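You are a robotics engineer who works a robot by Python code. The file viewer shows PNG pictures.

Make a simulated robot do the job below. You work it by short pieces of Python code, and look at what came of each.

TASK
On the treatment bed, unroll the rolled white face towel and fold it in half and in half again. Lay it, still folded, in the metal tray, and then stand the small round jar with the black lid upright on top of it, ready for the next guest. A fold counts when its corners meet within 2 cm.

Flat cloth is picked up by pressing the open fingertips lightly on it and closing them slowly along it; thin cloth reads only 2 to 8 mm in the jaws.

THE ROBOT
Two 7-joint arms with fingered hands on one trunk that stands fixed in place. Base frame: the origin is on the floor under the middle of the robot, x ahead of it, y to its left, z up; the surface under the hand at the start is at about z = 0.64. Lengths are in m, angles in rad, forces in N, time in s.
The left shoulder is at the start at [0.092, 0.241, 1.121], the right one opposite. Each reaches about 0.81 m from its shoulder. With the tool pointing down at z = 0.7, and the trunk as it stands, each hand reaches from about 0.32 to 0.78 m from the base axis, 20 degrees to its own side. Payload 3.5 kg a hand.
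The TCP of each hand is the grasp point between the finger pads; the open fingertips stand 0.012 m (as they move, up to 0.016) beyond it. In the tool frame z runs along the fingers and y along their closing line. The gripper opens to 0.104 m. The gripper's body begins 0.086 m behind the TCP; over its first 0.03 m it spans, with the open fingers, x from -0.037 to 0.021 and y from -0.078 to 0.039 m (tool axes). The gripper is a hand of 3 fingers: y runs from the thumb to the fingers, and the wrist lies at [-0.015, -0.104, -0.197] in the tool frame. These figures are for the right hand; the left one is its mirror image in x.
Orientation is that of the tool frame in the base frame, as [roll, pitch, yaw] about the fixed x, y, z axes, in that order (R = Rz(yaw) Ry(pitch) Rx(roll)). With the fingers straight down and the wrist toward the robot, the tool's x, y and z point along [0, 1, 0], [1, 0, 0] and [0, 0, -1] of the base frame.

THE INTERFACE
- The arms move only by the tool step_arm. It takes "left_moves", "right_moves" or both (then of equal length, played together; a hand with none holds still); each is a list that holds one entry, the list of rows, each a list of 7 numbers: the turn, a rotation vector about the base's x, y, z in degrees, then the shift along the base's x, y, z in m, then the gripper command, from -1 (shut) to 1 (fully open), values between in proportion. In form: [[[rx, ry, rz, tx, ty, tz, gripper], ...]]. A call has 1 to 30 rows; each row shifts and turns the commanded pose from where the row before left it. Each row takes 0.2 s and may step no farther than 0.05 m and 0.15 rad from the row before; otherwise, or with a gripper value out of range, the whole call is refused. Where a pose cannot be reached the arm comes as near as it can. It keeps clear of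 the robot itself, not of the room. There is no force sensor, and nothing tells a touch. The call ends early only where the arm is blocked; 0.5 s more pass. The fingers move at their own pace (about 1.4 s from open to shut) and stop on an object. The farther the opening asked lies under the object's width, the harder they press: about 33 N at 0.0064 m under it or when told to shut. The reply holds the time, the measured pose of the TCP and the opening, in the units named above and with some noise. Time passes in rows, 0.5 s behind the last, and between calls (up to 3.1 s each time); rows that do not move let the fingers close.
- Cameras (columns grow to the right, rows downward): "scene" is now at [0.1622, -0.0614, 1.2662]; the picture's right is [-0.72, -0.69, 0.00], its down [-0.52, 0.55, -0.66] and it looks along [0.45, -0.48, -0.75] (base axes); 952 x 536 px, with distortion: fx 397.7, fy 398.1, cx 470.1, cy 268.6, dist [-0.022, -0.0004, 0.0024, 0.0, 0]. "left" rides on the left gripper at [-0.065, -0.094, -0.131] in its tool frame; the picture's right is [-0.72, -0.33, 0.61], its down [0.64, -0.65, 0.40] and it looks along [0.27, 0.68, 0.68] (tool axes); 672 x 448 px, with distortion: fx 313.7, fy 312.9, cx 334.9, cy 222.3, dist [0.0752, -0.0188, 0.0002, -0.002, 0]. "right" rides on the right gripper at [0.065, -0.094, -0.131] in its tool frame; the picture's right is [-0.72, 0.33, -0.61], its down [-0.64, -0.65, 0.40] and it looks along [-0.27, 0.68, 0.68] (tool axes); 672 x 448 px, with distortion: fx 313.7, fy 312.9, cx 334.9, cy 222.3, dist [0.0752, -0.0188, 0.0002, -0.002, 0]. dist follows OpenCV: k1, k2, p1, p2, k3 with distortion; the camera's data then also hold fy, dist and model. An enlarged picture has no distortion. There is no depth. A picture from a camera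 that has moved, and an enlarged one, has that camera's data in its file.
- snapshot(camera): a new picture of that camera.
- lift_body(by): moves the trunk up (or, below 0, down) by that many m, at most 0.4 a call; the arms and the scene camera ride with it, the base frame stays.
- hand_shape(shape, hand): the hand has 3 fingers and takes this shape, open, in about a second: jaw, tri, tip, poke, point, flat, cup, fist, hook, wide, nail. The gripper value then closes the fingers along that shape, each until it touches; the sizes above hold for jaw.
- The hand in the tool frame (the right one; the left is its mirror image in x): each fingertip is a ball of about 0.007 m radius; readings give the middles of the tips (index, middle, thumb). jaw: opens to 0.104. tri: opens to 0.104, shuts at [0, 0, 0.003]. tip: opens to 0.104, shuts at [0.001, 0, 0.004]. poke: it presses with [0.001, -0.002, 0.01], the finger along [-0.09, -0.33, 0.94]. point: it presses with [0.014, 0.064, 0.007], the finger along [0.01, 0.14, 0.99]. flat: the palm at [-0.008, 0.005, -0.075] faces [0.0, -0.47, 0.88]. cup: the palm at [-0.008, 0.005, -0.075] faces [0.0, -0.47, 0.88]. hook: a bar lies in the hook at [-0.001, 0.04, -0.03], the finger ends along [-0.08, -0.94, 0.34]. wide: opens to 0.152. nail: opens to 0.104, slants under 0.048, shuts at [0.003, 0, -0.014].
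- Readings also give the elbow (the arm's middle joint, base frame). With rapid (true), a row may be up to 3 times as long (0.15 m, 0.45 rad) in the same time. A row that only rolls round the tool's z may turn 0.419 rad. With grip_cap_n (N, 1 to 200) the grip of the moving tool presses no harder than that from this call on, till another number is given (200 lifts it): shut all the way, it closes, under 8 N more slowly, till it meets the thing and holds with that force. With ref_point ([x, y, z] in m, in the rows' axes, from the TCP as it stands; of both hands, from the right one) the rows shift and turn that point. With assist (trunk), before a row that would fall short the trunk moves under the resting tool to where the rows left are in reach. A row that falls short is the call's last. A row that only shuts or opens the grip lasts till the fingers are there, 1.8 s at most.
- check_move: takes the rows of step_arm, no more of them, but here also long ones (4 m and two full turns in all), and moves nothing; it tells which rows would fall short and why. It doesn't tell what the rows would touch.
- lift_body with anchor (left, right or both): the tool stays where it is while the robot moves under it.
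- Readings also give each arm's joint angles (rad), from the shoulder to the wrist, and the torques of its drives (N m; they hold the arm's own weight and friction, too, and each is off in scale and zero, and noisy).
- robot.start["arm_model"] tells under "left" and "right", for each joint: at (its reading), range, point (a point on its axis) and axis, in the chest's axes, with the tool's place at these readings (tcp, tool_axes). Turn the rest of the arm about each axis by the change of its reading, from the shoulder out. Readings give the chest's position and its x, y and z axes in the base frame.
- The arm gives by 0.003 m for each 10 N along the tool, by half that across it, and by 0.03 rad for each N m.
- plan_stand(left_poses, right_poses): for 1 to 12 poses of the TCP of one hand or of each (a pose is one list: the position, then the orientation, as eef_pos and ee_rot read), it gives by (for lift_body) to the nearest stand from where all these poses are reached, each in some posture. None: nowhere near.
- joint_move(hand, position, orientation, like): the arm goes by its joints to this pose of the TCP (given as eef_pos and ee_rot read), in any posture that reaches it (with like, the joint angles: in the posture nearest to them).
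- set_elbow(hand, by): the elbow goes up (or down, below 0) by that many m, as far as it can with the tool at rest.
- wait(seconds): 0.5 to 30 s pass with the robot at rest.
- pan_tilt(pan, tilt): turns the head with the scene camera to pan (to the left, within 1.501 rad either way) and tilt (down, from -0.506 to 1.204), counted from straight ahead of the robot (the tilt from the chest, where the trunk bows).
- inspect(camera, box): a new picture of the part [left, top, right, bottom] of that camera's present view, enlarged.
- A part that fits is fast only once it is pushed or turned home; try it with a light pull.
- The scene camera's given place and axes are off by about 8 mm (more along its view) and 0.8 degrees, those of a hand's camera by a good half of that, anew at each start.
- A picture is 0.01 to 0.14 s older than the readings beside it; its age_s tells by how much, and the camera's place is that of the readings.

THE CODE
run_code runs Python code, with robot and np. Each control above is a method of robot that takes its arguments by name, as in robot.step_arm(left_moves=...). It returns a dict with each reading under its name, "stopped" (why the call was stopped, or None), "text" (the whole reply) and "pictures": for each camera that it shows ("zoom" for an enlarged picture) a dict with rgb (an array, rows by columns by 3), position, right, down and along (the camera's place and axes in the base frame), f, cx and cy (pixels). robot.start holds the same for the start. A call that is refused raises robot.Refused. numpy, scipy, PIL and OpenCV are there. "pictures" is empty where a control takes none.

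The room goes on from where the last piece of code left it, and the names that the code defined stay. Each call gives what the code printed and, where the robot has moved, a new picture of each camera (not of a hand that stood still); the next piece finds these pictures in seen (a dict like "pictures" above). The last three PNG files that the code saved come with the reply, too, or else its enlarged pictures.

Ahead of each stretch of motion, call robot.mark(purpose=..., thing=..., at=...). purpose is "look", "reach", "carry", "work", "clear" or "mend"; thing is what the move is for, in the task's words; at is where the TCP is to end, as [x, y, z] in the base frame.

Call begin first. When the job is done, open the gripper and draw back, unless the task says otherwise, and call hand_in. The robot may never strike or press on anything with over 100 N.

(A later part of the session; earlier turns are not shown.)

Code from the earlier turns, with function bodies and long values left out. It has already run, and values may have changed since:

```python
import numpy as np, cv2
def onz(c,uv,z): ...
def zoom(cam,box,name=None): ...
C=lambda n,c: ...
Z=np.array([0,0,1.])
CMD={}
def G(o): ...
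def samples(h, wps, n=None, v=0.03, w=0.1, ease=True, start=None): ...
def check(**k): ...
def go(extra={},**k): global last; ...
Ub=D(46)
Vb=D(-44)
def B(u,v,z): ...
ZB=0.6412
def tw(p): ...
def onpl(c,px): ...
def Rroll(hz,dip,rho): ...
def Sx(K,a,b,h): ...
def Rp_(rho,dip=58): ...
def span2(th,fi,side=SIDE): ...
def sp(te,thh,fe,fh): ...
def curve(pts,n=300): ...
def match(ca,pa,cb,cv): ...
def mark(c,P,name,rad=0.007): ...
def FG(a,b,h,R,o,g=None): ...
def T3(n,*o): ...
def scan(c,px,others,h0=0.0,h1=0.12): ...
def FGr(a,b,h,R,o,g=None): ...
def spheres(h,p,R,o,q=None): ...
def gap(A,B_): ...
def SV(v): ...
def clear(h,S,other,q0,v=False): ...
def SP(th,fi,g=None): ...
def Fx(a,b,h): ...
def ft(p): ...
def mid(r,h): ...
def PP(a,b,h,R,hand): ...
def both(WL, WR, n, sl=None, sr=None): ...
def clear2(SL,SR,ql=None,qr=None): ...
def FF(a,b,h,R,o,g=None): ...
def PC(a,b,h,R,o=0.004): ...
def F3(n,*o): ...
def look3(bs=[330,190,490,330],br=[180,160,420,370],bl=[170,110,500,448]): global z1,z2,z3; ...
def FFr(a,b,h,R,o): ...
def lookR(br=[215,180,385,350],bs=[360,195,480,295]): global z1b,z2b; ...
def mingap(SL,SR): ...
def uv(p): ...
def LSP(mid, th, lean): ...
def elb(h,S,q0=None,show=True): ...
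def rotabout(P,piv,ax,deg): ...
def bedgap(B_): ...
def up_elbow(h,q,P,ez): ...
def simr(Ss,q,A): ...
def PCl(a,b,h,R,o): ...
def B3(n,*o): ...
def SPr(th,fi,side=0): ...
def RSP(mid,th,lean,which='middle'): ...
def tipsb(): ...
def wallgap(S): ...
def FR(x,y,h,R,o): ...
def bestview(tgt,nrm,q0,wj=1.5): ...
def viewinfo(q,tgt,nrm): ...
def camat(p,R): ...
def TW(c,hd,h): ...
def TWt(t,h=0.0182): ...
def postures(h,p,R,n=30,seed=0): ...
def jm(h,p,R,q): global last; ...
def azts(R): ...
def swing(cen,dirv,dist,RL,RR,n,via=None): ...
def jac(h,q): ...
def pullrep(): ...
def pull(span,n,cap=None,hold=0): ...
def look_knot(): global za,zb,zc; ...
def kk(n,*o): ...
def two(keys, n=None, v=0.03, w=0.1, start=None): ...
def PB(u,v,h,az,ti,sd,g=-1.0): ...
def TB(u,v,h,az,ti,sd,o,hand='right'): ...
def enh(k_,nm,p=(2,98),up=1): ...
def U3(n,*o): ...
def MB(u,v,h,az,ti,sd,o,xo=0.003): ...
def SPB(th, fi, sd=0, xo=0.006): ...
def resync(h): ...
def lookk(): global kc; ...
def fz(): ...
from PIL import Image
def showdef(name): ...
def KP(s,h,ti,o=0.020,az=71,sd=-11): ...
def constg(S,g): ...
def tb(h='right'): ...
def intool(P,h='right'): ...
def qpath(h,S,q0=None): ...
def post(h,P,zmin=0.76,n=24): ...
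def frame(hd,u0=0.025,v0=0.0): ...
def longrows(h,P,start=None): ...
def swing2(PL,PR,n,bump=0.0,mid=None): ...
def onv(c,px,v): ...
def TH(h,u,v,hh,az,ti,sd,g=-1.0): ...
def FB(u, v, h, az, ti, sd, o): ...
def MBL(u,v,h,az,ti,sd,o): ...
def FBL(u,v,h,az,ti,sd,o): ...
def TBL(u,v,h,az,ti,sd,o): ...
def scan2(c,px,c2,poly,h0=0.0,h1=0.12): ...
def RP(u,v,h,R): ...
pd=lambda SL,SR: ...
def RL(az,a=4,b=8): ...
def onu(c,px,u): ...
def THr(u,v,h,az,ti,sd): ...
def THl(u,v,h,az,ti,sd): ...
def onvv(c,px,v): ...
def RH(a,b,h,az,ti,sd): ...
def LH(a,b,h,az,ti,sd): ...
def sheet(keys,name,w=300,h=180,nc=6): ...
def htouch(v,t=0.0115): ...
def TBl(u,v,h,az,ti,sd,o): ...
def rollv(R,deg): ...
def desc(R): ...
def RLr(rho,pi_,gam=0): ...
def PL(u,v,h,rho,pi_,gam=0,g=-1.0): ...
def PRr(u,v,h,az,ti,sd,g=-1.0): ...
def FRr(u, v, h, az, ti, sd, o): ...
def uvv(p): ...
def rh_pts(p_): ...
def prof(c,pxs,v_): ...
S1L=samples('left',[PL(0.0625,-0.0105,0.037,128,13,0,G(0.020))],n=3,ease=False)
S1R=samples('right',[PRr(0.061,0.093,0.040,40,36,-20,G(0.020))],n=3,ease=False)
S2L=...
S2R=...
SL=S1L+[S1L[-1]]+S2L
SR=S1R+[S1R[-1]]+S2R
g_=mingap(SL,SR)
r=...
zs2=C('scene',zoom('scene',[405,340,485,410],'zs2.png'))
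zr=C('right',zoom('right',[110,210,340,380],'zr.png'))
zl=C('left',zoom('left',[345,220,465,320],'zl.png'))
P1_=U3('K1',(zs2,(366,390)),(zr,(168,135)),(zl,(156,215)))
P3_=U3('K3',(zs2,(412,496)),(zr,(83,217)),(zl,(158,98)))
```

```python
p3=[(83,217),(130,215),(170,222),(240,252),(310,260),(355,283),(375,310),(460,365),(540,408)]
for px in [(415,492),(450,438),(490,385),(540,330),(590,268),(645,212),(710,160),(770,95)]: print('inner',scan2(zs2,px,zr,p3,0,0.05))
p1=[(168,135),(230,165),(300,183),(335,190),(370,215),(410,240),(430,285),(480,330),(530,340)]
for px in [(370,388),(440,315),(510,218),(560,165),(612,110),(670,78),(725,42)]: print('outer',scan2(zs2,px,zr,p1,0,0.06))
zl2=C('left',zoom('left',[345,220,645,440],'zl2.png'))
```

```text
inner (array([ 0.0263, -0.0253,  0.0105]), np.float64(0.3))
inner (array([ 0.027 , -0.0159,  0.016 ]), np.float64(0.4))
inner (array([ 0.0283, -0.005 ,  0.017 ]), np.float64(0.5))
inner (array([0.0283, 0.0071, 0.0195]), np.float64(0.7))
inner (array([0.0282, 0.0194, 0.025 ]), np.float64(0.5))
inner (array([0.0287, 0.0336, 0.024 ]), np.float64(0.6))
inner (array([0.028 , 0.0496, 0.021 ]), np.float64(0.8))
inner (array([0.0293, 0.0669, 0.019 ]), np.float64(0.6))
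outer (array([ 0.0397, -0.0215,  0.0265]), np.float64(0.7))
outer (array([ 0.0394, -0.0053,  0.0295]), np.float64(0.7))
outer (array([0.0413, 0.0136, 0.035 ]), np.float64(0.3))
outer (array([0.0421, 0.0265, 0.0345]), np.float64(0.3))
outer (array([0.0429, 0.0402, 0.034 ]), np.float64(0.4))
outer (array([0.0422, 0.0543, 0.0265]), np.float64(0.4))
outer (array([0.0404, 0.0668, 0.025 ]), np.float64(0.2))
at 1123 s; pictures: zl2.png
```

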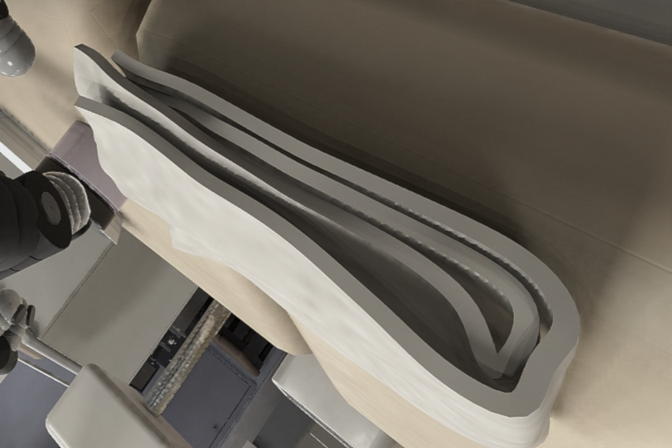

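```python
SR=samples('right',[TB(0.002,0.047,0.024,43,44,0,0.048),TB(0.021,0.047,0.0108,46,46,0,0.050),TB(0.032,0.047,0.012,46,46,0,0.050),TB(0.041,0.047,0.027,46,46,0,0.042),TB(0.051,0.047,0.036,46,46,0,0.032)],v=0.011,w=0.06)
r=check(right=SR);print(len(SR),qpath('right',SR)[1:]);g_=mingap([CMD['left']]*len(SR),SR)
if 'every row' in r['text'] and g_>0.015:
    robot.mark(purpose='reach',thing='white face towel (true up the second fold)',at=list(map(float,SR[-1][0])))
    r=go(right=SR,extra=dict(grip_cap_n=8))
    tb('right')
    zs=C('scene',zoom('scene',[350,265,510,415],'zs.png'))
    zl=C('left',zoom('left',[345,220,645,440],'zl.png'))
    zr=C('right',zoom('right',[130,180,430,400],'zr.png'))
```

```text
every row is in reach
right fingertips at the last pose, as now bent (base frame): [[0.493, 0.036, 0.712], [0.506, 0.025, 0.712], [0.47, 0.004, 0.673]]
12 (np.float64(8.818083211593606e-07), np.float64(0.8872526242146304))
gap 0.102 jar 0.052
right pos [0.4832 0.0162 0.6958] err mm [-0.6 -0.8 -0. ] rot err [ 0.  -0.1 -0.4] open 0.0336 
   q [1.438, 0.604, -2.098, 2.049, -0.942, -0.942, 2.03] tau [9.72, 0.11, 4.91, 2.78, -0.69, -0.46, 0.1] elbow [0.3605, -0.3911, 0.8951]
t 1126.2 stopped None chest [0.1137, 0.0001, 1.0271] []
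[array([0.0835, 0.0419, 0.0687]), array([0.0832, 0.0589, 0.0689]), array([0.0487, 0.0468, 0.0344])]
at 1127 s; pictures: scene, right, zs.png, zl.png, zr.png
```

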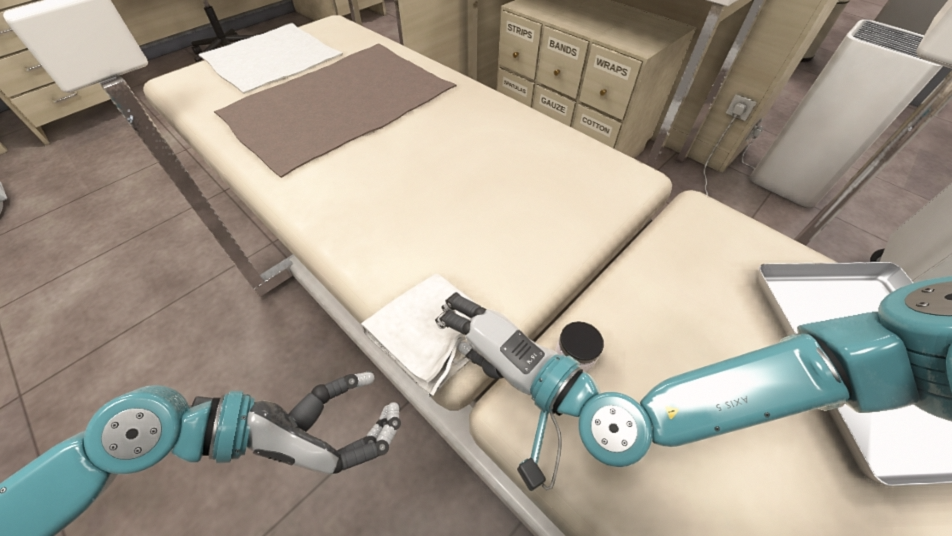

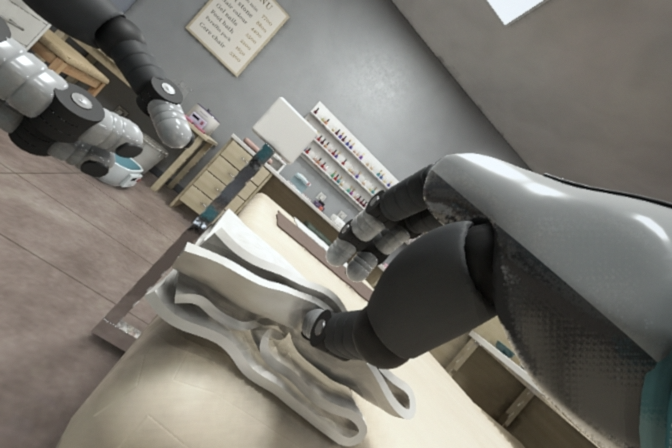

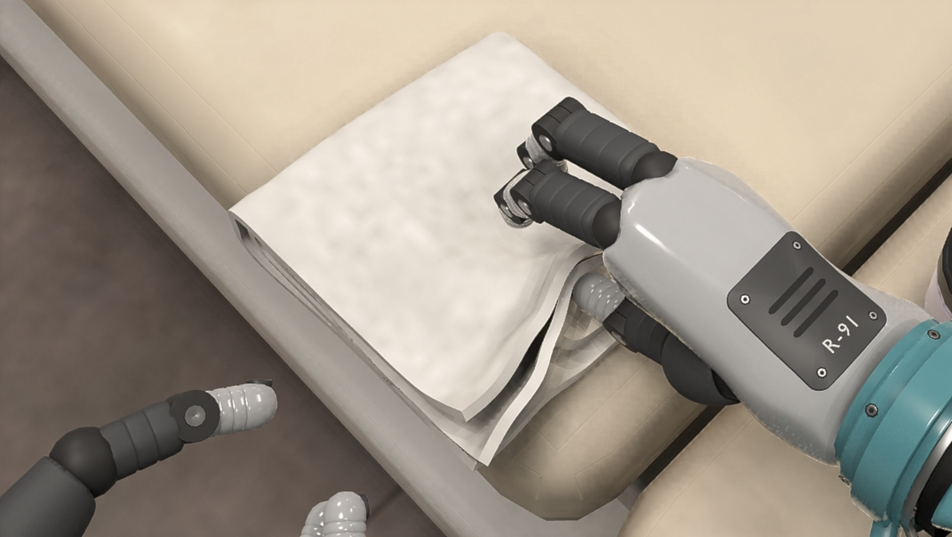

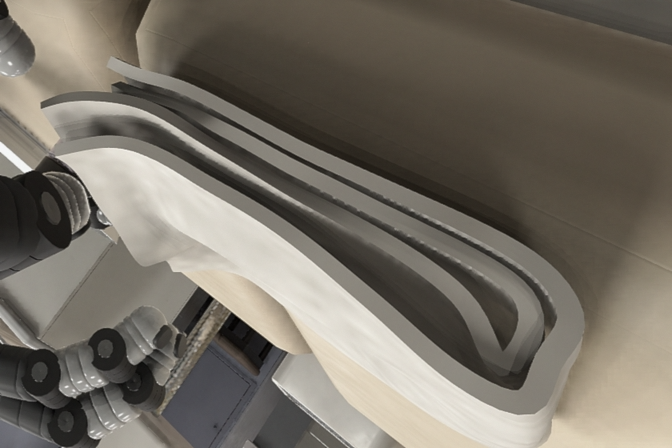

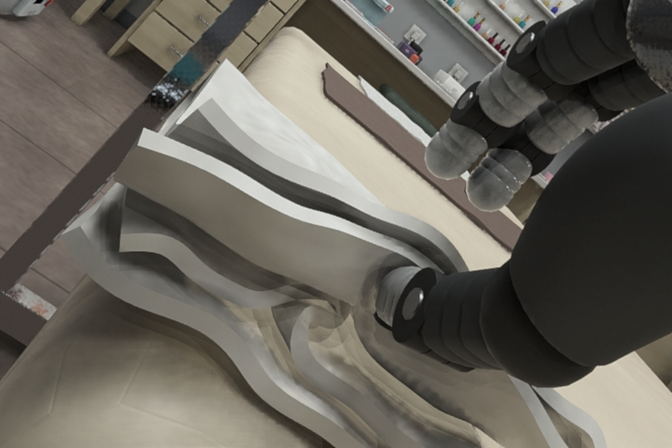

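```python
pe_=TB(0.055,0.047,0.0355,46,44,0,0.008)
SR=[TB(0.053,0.047,0.036,46,45,0,0.024),TB(0.054,0.047,0.0358,46,44.5,0,0.016),(pe_[0],pe_[1],G(0.008))]+[(pe_[0],pe_[1],-1.0)]*2
robot.mark(purpose='work',thing='white face towel (true up the second fold)',at=list(map(float,SR[-1][0])))
r=go(right=SR,extra=dict(grip_cap_n=8))
tb('right')
zs=C('scene',zoom('scene',[350,265,510,415],'zs.png'))
zr=C('right',zoom('right',[230,220,410,360],'zr.png'))
```

```text
right pos [0.4796 0.013  0.6858] err mm [-1.5 -1.1 -0.7] rot err [ 0.3 -0.2 -0.2] open 0.0 
   q [1.433, 0.606, -2.103, 2.047, -0.918, -0.932, 2.014] tau [10.16, 0.26, 4.88, 2.78, -0.63, -0.4, 0.07] elbow [0.3631, -0.3896, 0.8912]
t 1128.6 stopped None chest [0.1137, 0.0001, 1.0271] []
[array([0.0648, 0.0406, 0.0446]), array([0.0642, 0.0589, 0.0437]), array([0.0531, 0.0469, 0.0338])]
at 1129 s; pictures: scene, right, zs.png, zr.png
```

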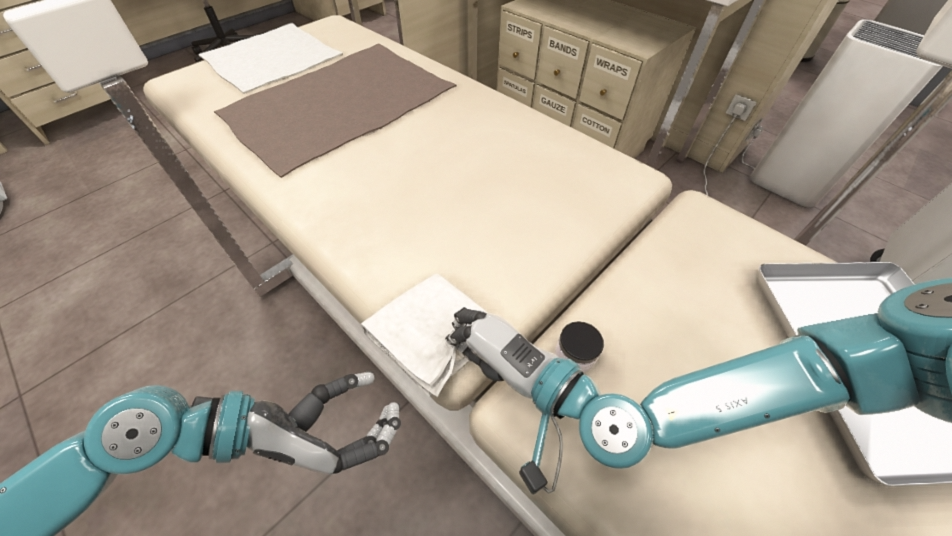

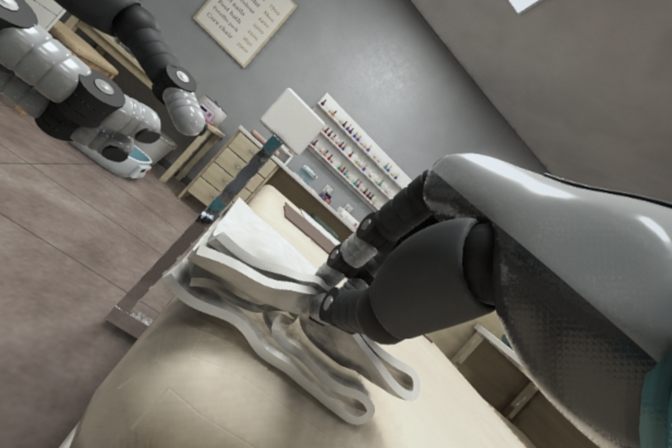

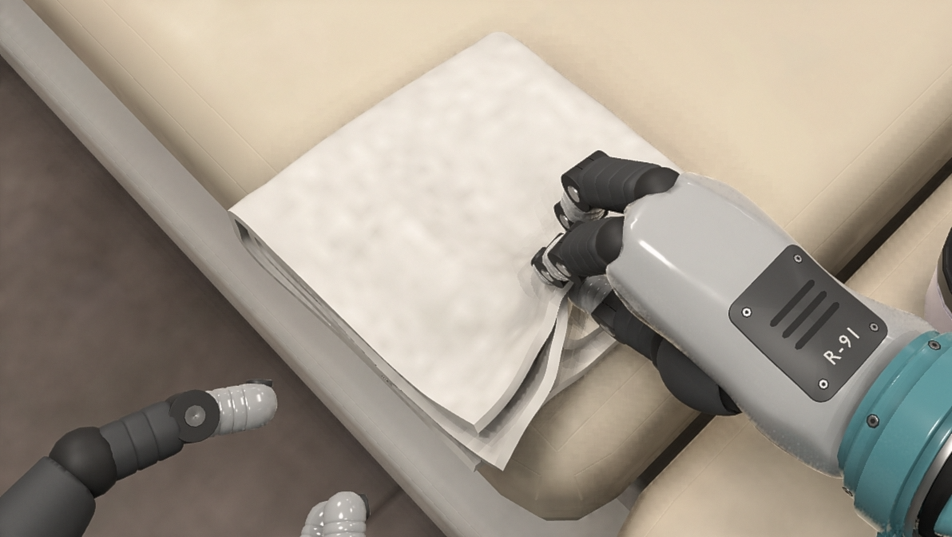

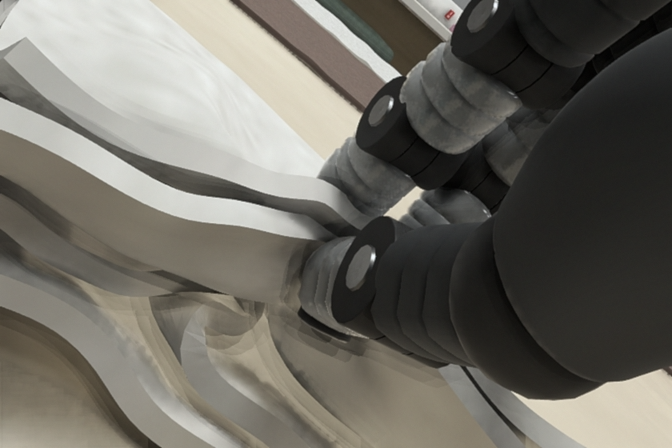

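```python
SR=samples('right',[THr(0.063,0.048,0.058,46,42,0),THr(0.084,0.049,0.086,46,38,0)],v=0.011,w=0.06)
robot.mark(purpose='work',thing='white face towel (true up the second fold)',at=list(map(float,SR[-1][0])))
r=go(right=SR,extra=dict(grip_cap_n=8))
tb('right')
zs=C('scene',zoom('scene',[350,255,510,405],'zs.png'))
zl=C('left',zoom('left',[345,220,645,440],'zl.png'))
```

```text
right pos [0.5026 0.0344 0.7365] err mm [-0.8 -0.2 -0.8] rot err [ 0.3 -0.  -0.3] open 0.0 
   q [1.655, 0.543, -2.075, 2.135, -0.51, -0.909, 1.873] tau [11.64, -0.5, 5.69, 2.15, -0.57, -0.25, 0.03] elbow [0.3915, -0.3765, 0.9473]
t 1130.3 stopped None chest [0.1124, -0.0008, 1.0289] []
[array([0.095 , 0.041 , 0.0937]), array([0.0954, 0.0597, 0.0942]), array([0.084 , 0.0479, 0.0835])]
at 1131 s; pictures: scene, right, zs.png, zl.png
```

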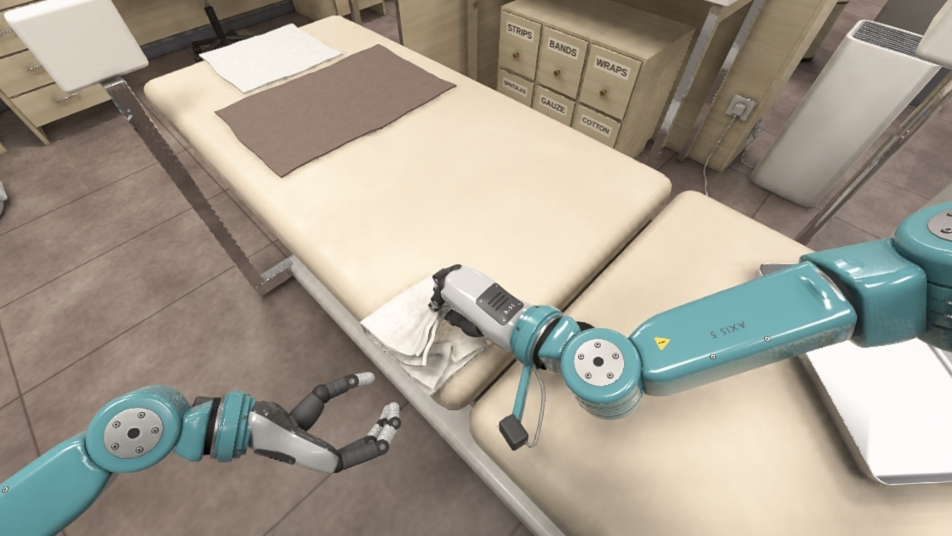

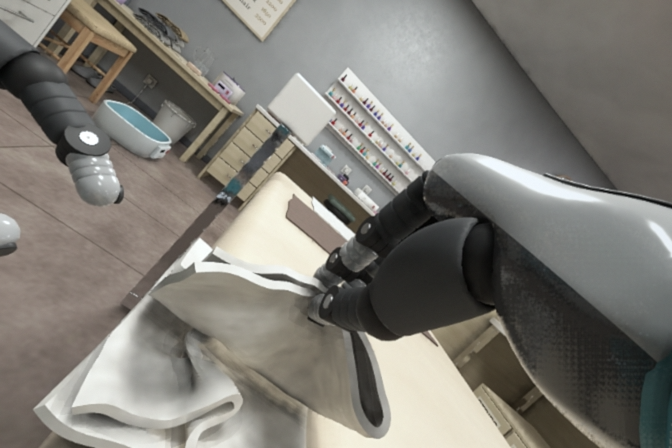

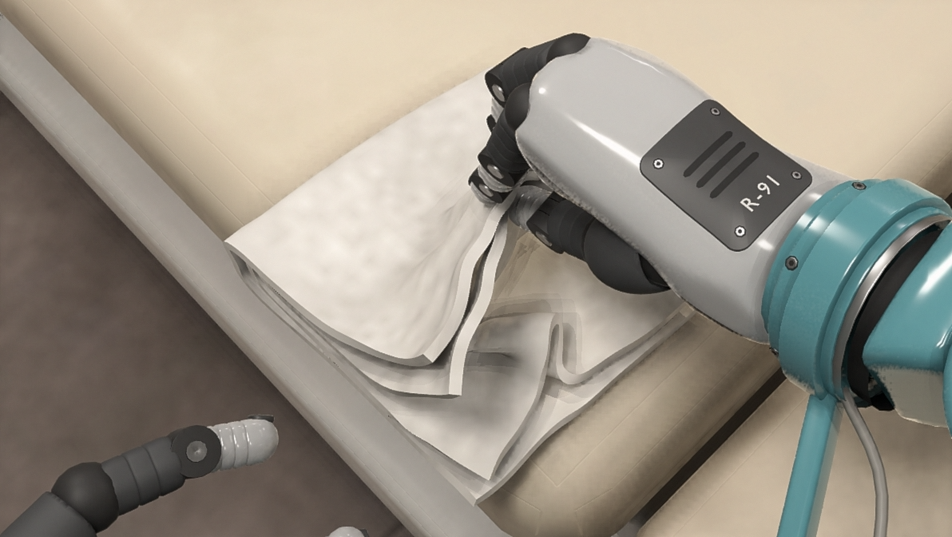

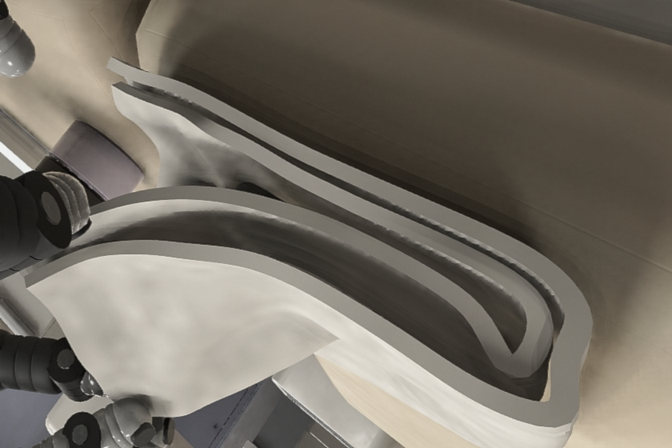

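```python
U3('near crease top',(zs,(225,243)),(zl,(556,425)))
prof(zl,[(110,60),(200,105),(330,165),(450,215),(520,250),(565,290),(577,325),(565,380),(552,412),(510,412),(430,360),(340,305),(250,262),(170,245),(100,252),(25,280)],-0.023)
prof(zl2,[(113,55),(200,105),(330,165),(450,215),(520,250),(555,285),(567,325),(550,370),(520,402),(480,395),(400,340),(330,270),(250,210),(170,160),(120,120),(78,100)],-0.023)
U3('K2',(zs,(476,501)),(zl,(110,60)));U3('K4',(zs,(490,479)),(zl,(113,85)))
U3('K1',(zs,(428,358)),(zl,(25,280)))
```

```text
near crease top [ 0.1858 -0.025   0.0295] [0.0008, 0.0008]
[[0.042, 0.006], [0.082, 0.005], [0.125, 0.003], [0.154, 0.0], [0.168, 0.0], [0.178, 0.004], [0.182, 0.009], [0.185, 0.021], [0.185, 0.028], [0.18, 0.032], [0.165, 0.033], [0.145, 0.034], [0.122, 0.038], [0.102, 0.047], [0.085, 0.061], [0.071, 0.082]] 0.2973
[[0.041, 0.004], [0.082, 0.005], [0.125, 0.003], [0.154, 0.0], [0.168, 0.0], [0.176, 0.004], [0.181, 0.01], [0.182, 0.021], [0.18, 0.03], [0.175, 0.033], [0.158, 0.033], [0.139, 0.028], [0.114, 0.026], [0.085, 0.026], [0.062, 0.023], [0.042, 0.025]] 0.3034
K2 [ 0.0426 -0.0232  0.0065] [0.0004, 0.0004]
K4 [ 0.0437 -0.0146  0.0115] [0.0001, 0.0001]
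K1 [ 0.066  -0.0153  0.0829] [0.0, 0.0]
at 1131 s; pictures: none, as the robot has not moved
```

```python
SR=samples('right',[THr(0.068,0.049,0.062,46,42,0),THr(0.058,0.049,0.037,46,46,0)],v=0.009,w=0.06)
robot.mark(purpose='work',thing='white face towel (true up the second fold)',at=list(map(float,SR[-1][0])))
r=go(right=SR,extra=dict(grip_cap_n=8))
tb('right')
zs=C('scene',zoom('scene',[350,265,510,415],'zs.png'))
zl=C('left',zoom('left',[345,220,645,440],'zl.png'))
zr=C('right',zoom('right',[130,180,430,400],'zr.png'))
```

```text
right pos [0.4822 0.0125 0.6902] err mm [-1.9 -1.3 -0.5] rot err [ 0.2 -0.  -0.3] open 0.0 
   q [1.422, 0.613, -2.093, 2.039, -0.963, -0.934, 2.04] tau [9.81, 0.63, 4.73, 2.57, -0.66, -0.41, 0.1] elbow [0.3575, -0.3918, 0.8925]
t 1132.4 stopped None chest [0.1125, 0.0009, 1.0264] []
[array([0.0653, 0.0416, 0.0481]), array([0.0656, 0.0603, 0.0486]), array([0.0558, 0.0485, 0.0365])]
at 1133 s; pictures: scene, right, zs.png, zl.png, zr.png
```

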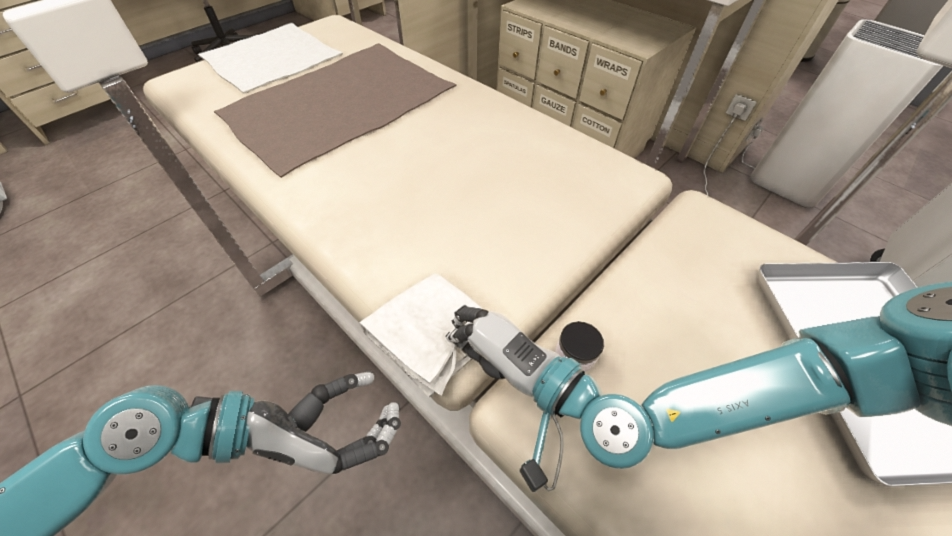

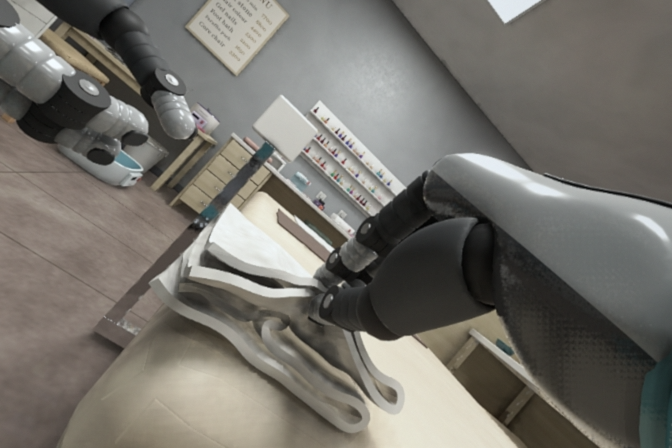

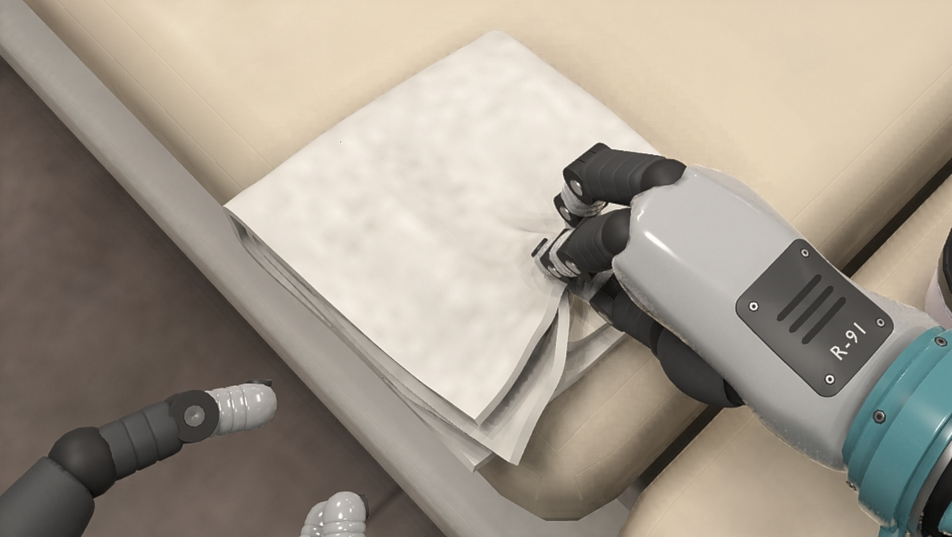

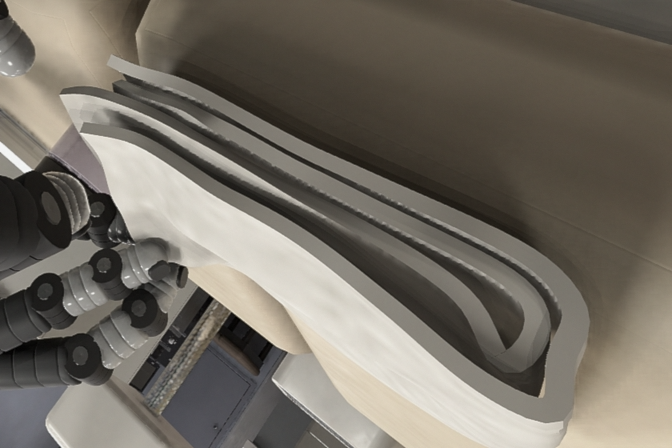

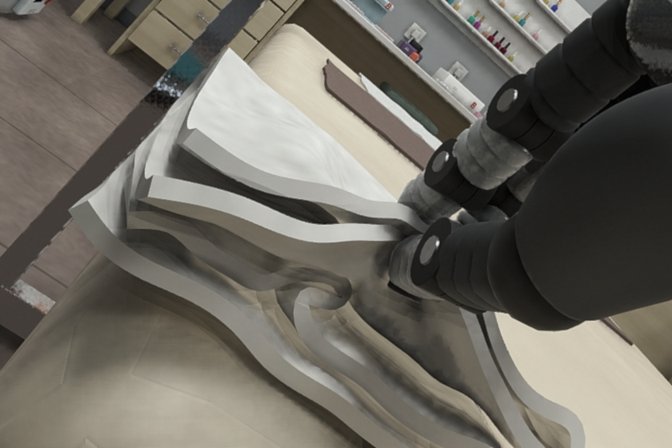

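```python
U3('K1',(zs,(477,420)),(zr,(188,135)),(zl,(83,128)))
U3('K3',(zs,(516,464)),(zr,(147,187)),(zl,(63,92)))
U3('K2',(zs,(474,469)),(zr,(78,205)),(zl,(110,60)))
U3('K4',(zr,(130,218)),(zl,(114,86)))
U3('near crease top',(zs,(223,206)),(zl,(548,420)))
```

```text
K1 [ 0.0468 -0.0164  0.0317] [0.0006, 0.0006, 0.0002]
K3 [ 0.0279 -0.0161  0.0243] [0.0007, 0.0008, 0.0007]
K2 [ 0.0428 -0.0241  0.0069] [0.0004, 0.0004, 0.0003]
K4 [ 0.044  -0.0143  0.0112] [0.0005, 0.0005]
near crease top [ 0.1853 -0.0251  0.0301] [0.0002, 0.0002]
at 1133 s; pictures: none, as the robot has not moved
```

```python
SR=samples('right',[THr(0.078,0.048,0.076,46,41,0),THr(0.118,0.047,0.116,46,32,0),THr(0.158,0.047,0.130,46,22,0)],v=0.014,w=0.07)
r=check(right=SR);print(len(SR))
robot.mark(purpose='work',thing='white face towel (true up the second fold)',at=list(map(float,SR[-1][0])))
r=go(right=SR,extra=dict(grip_cap_n=8))
tb('right')
zs=C('scene',zoom('scene',[340,235,510,405],'zs.png'))
zl=C('left',zoom('left',[345,200,672,448],'zl.png'))
```

```text
every row is in reach
right fingertips at the last pose, as now bent (base frame): [[0.552, 0.098, 0.778], [0.565, 0.086, 0.777], [0.547, 0.084, 0.771]]
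13
right pos [0.5536 0.0907 0.7795] err mm [-1.8  0.2 -1.2] rot err [ 0.3 -0.  -0.4] open 0.0 
   q [2.021, 0.257, -2.053, 1.902, 0.278, -0.719, 1.688] tau [13.78, -0.1, 6.53, -0.35, -0.5, -0.11, 0.04] elbow [0.4287, -0.2933, 1.0485]
t 1135.5 stopped None chest [0.1131, 0.0011, 1.0287] []
[array([0.1694, 0.0392, 0.1347]), array([0.1694, 0.0569, 0.1343]), array([0.1563, 0.0464, 0.1289])]
at 1136 s; pictures: scene, right, zs.png, zl.png
```

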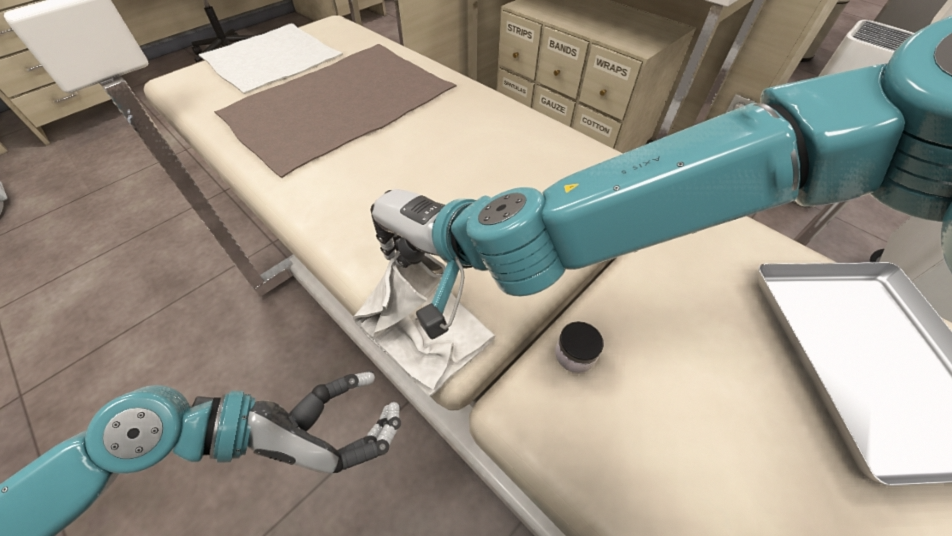

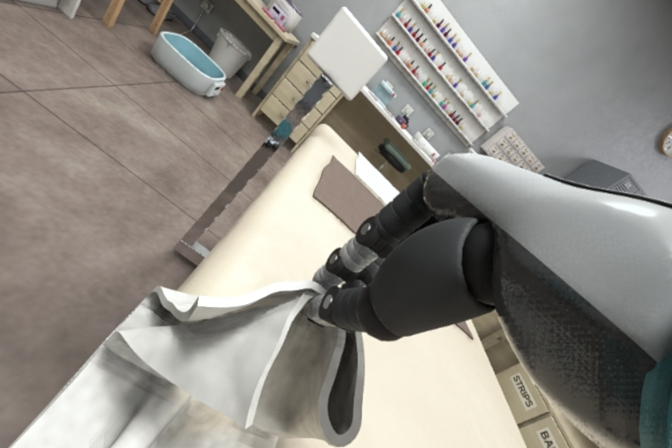

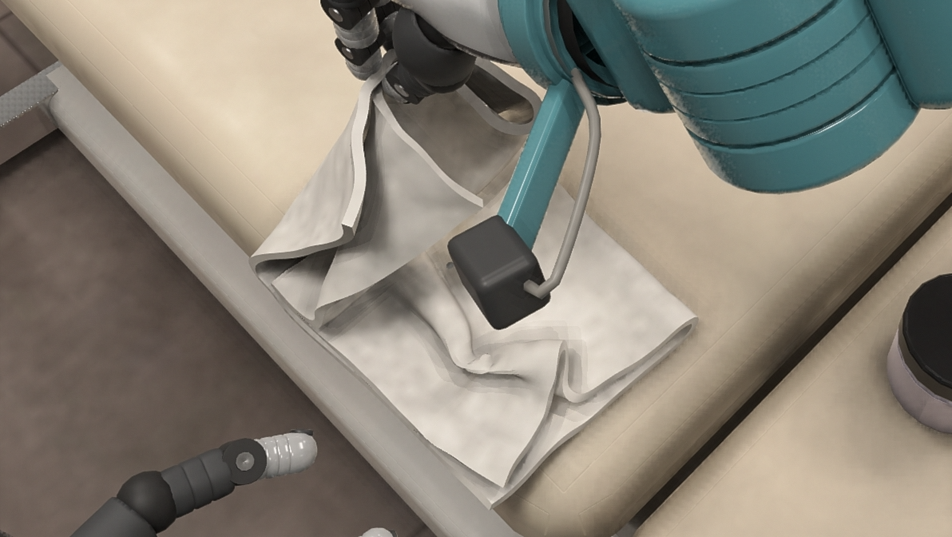

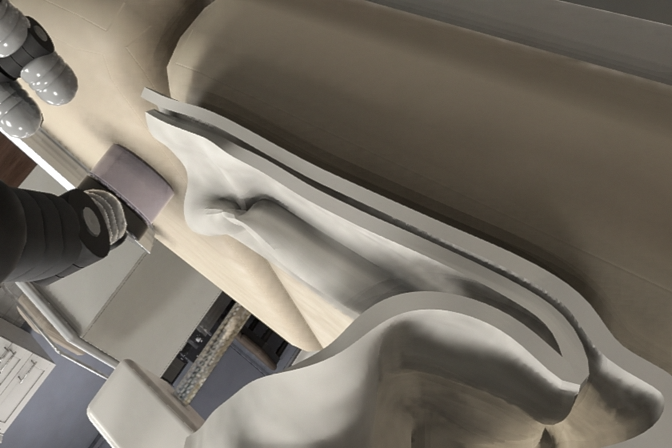

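```python
r1=C('right',seen['right'])
l1=C('left',robot.snapshot(camera='left')['pictures']['left']);Image.fromarray(l1['rgb']).save('l.png')
U3('K3',(zs,(482,204)),(r1,(248,425)))
U3('K1',(zs,(348,232)),(r1,(190,314)))
U3('inner hem contact',(zs,(317,318)),(r1,(106,347)))
U3('outer loop',(zs,(252,259)),(r1,(160,288)))
U3('M13',(zs,(530,128)),(r1,(345,445)))
print('K2',uv(onz(zs,(492,505),ZB+0.0065)).round(4),'K4',uv(onz(zs,(504,486),ZB+0.0112)).round(4))
zr=C('right',zoom('right',[80,250,380,448],'zr.png'))
```

```text
K3 [0.1105 0.0437 0.0927] [0.0001, 0.0001]
K1 [ 0.1346 -0.0056  0.1007] [0.0005, 0.0005]
inner hem contact [ 0.1553 -0.0225  0.0215] [0.0023, 0.0023]
outer loop [ 0.203  -0.0235  0.0238] [0.0006, 0.0006]
M13 [0.1    0.066  0.1321] [0.0015, 0.0015]
K2 [ 0.0429 -0.0228  0.0065] K4 [ 0.0437 -0.0147  0.0112]
at 1136 s; pictures: l.png, zr.png
```

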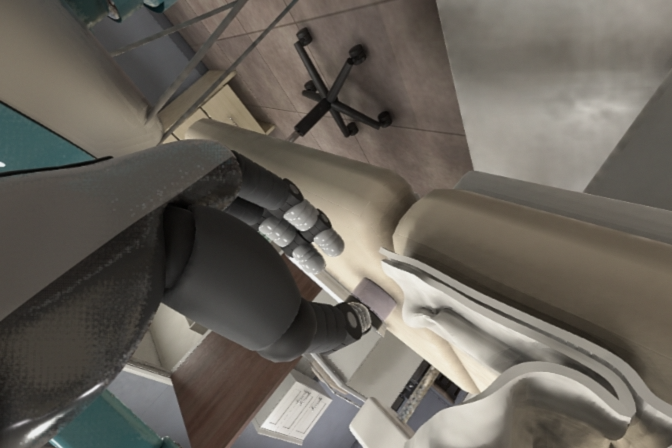

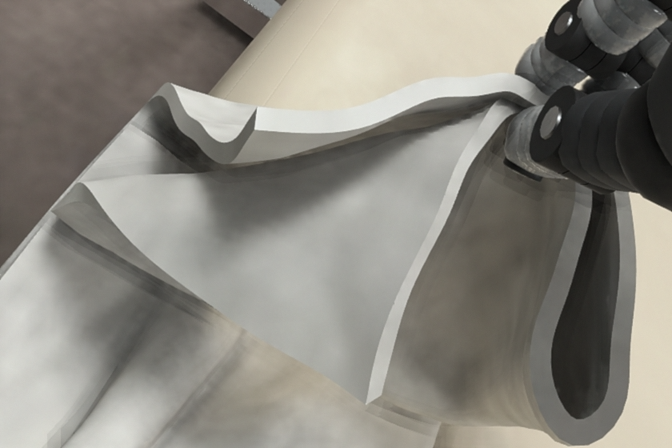

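```python
def W3(a): return a[0]*Ub+a[1]*Vb+a[2]*Z
tH=np.array([-0.054,-0.527,-0.848]);tH/=np.linalg.norm(tH)
rI=np.array([0,-0.85,0.528]);rI-=tH*(rI@tH);rI/=np.linalg.norm(rI)
fH=np.array([-1.,0,0]);fH-=tH*(fH@tH)+rI*(fH@rI);fH/=np.linalg.norm(fH)
def Rpsi(ps):
    a=np.radians(ps);z_=-W3(np.cos(a)*rI+np.sin(a)*fH);y_=W3(-np.sin(a)*rI+np.cos(a)*fH);return np.stack([np.cross(y_,z_),y_,z_],1)
def FL_(u,v,h,R,o): return (B(u,v,ZB+h)-R@np.array([0.0025,o/2+0.007,0.004]),R,G(o))
print(desc(Rpsi(35)),desc(CMD['left'][1]))
KA=[FL_(0.075,-0.02,0.060,Rpsi(20),0.06),FL_(0.100,0.034,0.060,Rpsi(30),0.07)]
KB=[FL_(0.131,0.036,0.060,Rpsi(32),0.07),FL_(0.135,0.018,0.070,Rpsi(30),0.065),FL_(0.136,0.004,0.079,Rpsi(22),0.055),FL_(0.137,-0.004,0.088,Rpsi(12),0.045)]
SA=samples('left',KA,v=0.02,w=0.09);SB=samples('left',KB,v=0.008,w=0.06,start=SA[-1])
r=check(left=SA+SB);Q,er,ez=qpath('left',SA+SB);print(er,ez,Q[[len(SA)-1,-1]].round(2));mingap(SA+SB,[CMD['right']]*len(SA+SB))
def lh_pts(p_):
    A=spheres('left',p_[0],p_[1],max((p_[2]+1)*0.052,0.006));return np.array([list(uv(a[:3]))+[a[3]] for a in A])
for k_ in (KA[1],KB[0],KB[-1]): print(lh_pts(k_)[[0,2,5,9,10,12,15,19,20,22,25,29]].round(3))
```

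```text
x [0.05 0.53 0.85] y [-0.82  0.51 -0.27] z [ 0.57  0.68 -0.46] x [-0.42  0.23  0.88] y [-0.91 -0.11 -0.41] z [-0.    0.97 -0.26]
every row is in reach
left fingertips at the last pose, as now bent (base frame): [[0.498, 0.111, 0.724], [0.505, 0.106, 0.738], [0.525, 0.149, 0.732]]
1.3136344483022108e-06 0.7482752142398301 [[ 0.31  0.47 -0.42  2.26  0.71 -1.   -1.69]
 [ 0.42  0.67 -0.28  2.08  1.45 -1.06 -2.06]]
gap 0.050 jar 0.144
[[ 0.1    0.03   0.053  0.007]
 [ 0.079  0.022  0.059  0.009]
 [ 0.058  0.009  0.065  0.009]
 [ 0.064 -0.044  0.097  0.012]
 [ 0.1    0.038  0.067  0.007]
 [ 0.08   0.031  0.073  0.009]
 [ 0.06   0.023  0.086  0.009]
 [ 0.065 -0.03   0.119  0.012]
 [ 0.172 -0.006  0.077  0.007]
 [ 0.173 -0.026  0.09   0.01 ]
 [ 0.169 -0.051  0.106  0.013]
 [ 0.115 -0.077  0.125  0.018]]
[[ 0.131  0.032  0.053  0.007]
 [ 0.11   0.025  0.058  0.009]
 [ 0.088  0.012  0.064  0.009]
 [ 0.092 -0.041  0.097  0.012]
 [ 0.131  0.04   0.067  0.007]
 [ 0.111  0.034  0.073  0.009]
 [ 0.09   0.026  0.085  0.009]
 [ 0.093 -0.027  0.118  0.012]
 [ 0.201 -0.006  0.079  0.007]
 [ 0.202 -0.026  0.091  0.01 ]
 [ 0.196 -0.051  0.107  0.013]
 [ 0.141 -0.075  0.126  0.018]]
[[ 0.137 -0.008  0.081  0.007]
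 [ 0.12  -0.021  0.089  0.009]
 [ 0.104 -0.039  0.098  0.009]
 [ 0.117 -0.086  0.127  0.012]
 [ 0.137  0.     0.095  0.007]
 [ 0.121 -0.012  0.104  0.009]
 [ 0.106 -0.026  0.12   0.009]
 [ 0.118 -0.072  0.148  0.012]
 [ 0.194 -0.018  0.09   0.007]
 [ 0.203 -0.037  0.102  0.01 ]
 [ 0.208 -0.063  0.117  0.013]
 [ 0.178 -0.104  0.145  0.018]]
at 1136 s; pictures: scene
```

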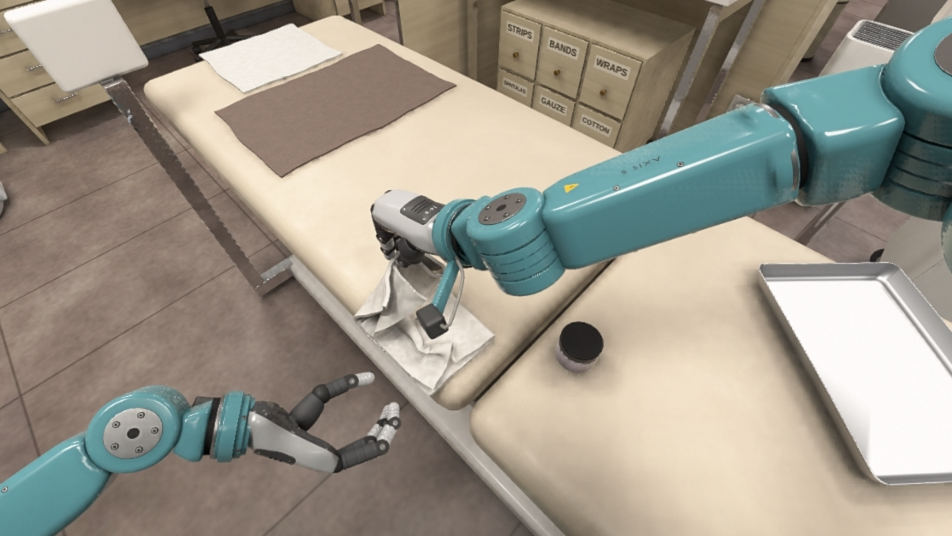

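```python
KA=[FL_(0.068,-0.018,0.058,Rpsi(30),0.085),FL_(0.100,0.034,0.060,Rpsi(42),0.098)]
KB=[FL_(0.131,0.036,0.060,Rpsi(40),0.098),FL_(0.135,0.018,0.070,Rpsi(34),0.085),FL_(0.136,0.004,0.079,Rpsi(24),0.07),FL_(0.137,-0.004,0.088,Rpsi(12),0.055)]
SA=samples('left',KA+KB[:1],v=0.016,w=0.09);SB=samples('left',KB[1:],v=0.008,w=0.07,start=SA[-1])
r=check(left=SA+SB);Q,er,ez=qpath('left',SA+SB);print(len(SA),len(SB),er,ez,Q[[len(SA)-1,-1]].round(2));g_=mingap(SA+SB,[CMD['right']]*len(SA+SB))
print(np.array([lh_pts(k_)[20] for k_ in SA]).round(3))
if 'every row' in r['text'] and g_>0.015:
    robot.mark(purpose='mend',thing='white face towel (flopped inner corner)',at=list(map(float,SA[-1][0])))
    r=go(left=SA,extra=dict(grip_cap_n=8))
    tb('left')
    zs=C('scene',zoom('scene',[340,235,510,405],'zs.png'))
    r1=C('right',robot.snapshot(camera='right')['pictures']['right']);Image.fromarray(r1['rgb']).save('r.png')
```

```text
every row is in reach
left fingertips at the last pose, as now bent (base frame): [[0.501, 0.115, 0.724], [0.508, 0.11, 0.738], [0.528, 0.154, 0.733]]
17 9 1.605126002803715e-06 0.7290333020853772 [[ 0.25  0.35 -0.31  2.29  0.52 -1.09 -1.72]
 [ 0.39  0.56 -0.17  2.07  1.41 -1.19 -2.09]]
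gap 0.050 jar 0.137
[[ 0.097 -0.074  0.058  0.007]
 [ 0.099 -0.074  0.06   0.007]
 [ 0.102 -0.074  0.062  0.007]
 [ 0.108 -0.074  0.064  0.007]
 [ 0.115 -0.073  0.067  0.007]
 [ 0.122 -0.072  0.069  0.007]
 [ 0.13  -0.07   0.072  0.007]
 [ 0.138 -0.068  0.074  0.007]
 [ 0.146 -0.066  0.076  0.007]
 [ 0.153 -0.064  0.079  0.007]
 [ 0.161 -0.057  0.084  0.007]
 [ 0.17  -0.047  0.089  0.007]
 [ 0.179 -0.036  0.093  0.007]
 [ 0.19  -0.03   0.094  0.007]
 [ 0.203 -0.028  0.093  0.007]
 [ 0.212 -0.029  0.093  0.007]
 [ 0.216 -0.03   0.092  0.007]]
left pos [0.5246 0.1239 0.719 ] err mm [ 0.5 -2.   1.2] rot err [-0.1 -0.4  0.1] open 0.0968 
   q [0.271, 0.391, -0.344, 2.292, 0.515, -1.059, -1.667] tau [4.96, 2.09, 2.94, 4.61, 0.29, 0.74, -0.27] elbow [0.1468, 0.3469, 0.7364]
t 1139.5 stopped None chest [0.1132, 0.0011, 1.0284] []
[array([0.1306, 0.0329, 0.0542]), array([0.1311, 0.0423, 0.0688]), array([ 0.215 , -0.0286,  0.0944])]
at 1140 s; pictures: scene, left, zs.png, r.png
```

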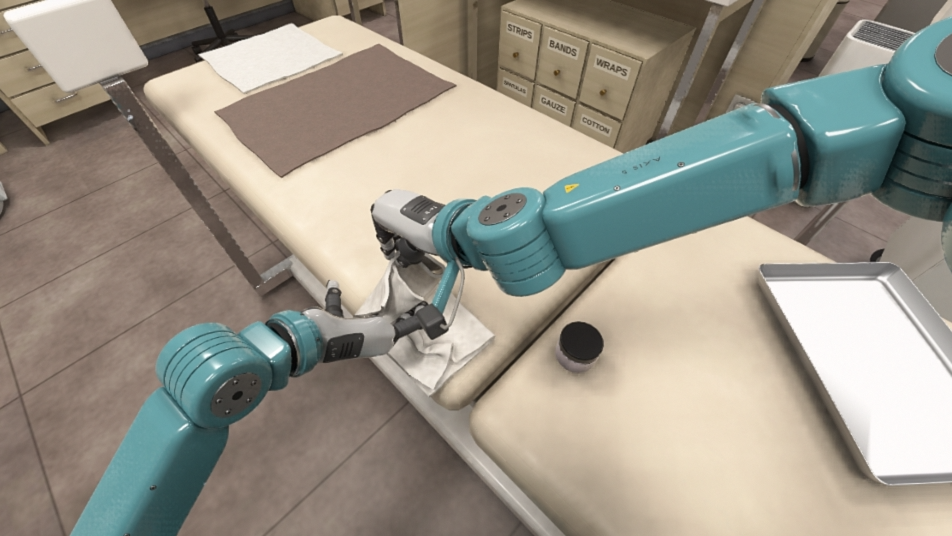

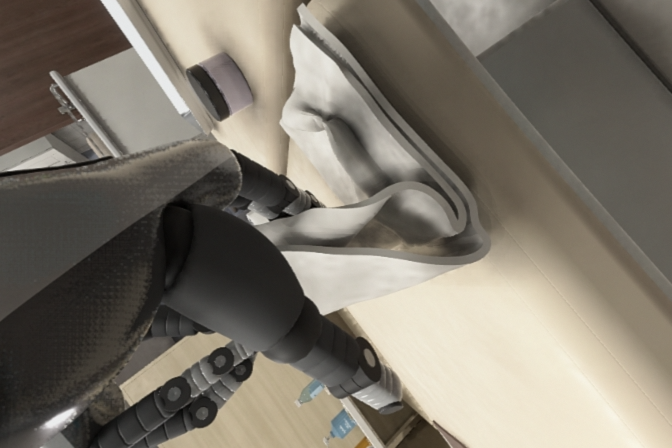

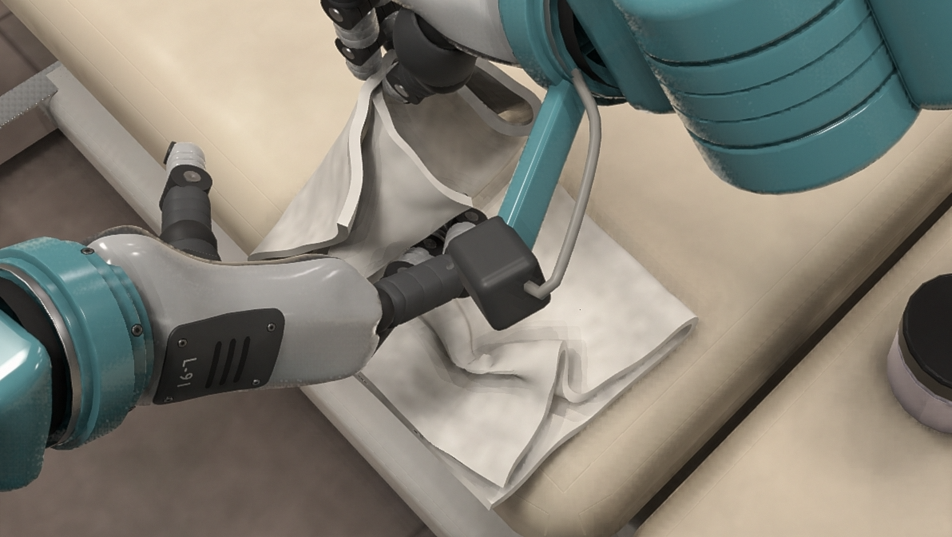

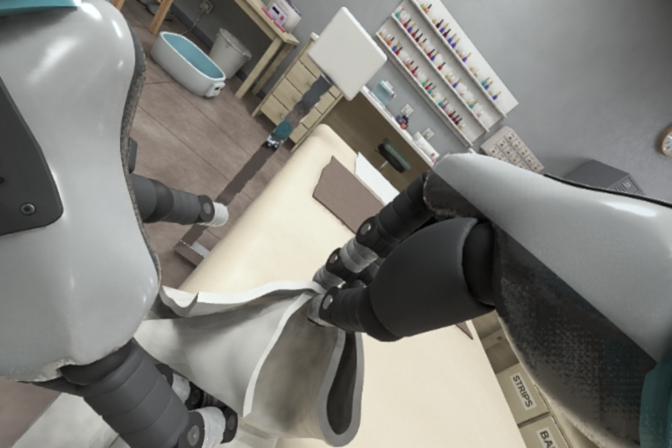

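```python
robot.mark(purpose='mend',thing='white face towel (flopped inner corner)',at=list(map(float,SB[-1][0])))
r=go(left=SB,extra=dict(grip_cap_n=8))
tb('left')
zs=C('scene',zoom('scene',[340,235,510,405],'zs.png'))
r1=C('right',robot.snapshot(camera='right')['pictures']['right']);Image.fromarray(r1['rgb']).save('r.png')
```

```text
left pos [0.5135 0.1349 0.7341] err mm [ 1.9 -1.1  2.7] rot err [ 0.  -0.1  0.4] open 0.0548 
   q [0.415, 0.641, -0.236, 2.077, 1.442, -1.105, -2.068] tau [5.73, 4.07, 4.64, 3.99, 0.63, 0.61, -0.22] elbow [0.1844, 0.4178, 0.7794]
t 1141.8 stopped None chest [0.1133, 0.0011, 1.0282] []
[array([ 0.1369, -0.0053,  0.0836]), array([0.137 , 0.0028, 0.0979]), array([ 0.2053, -0.0186,  0.0932])]
at 1142 s; pictures: scene, left, zs.png, r.png
```

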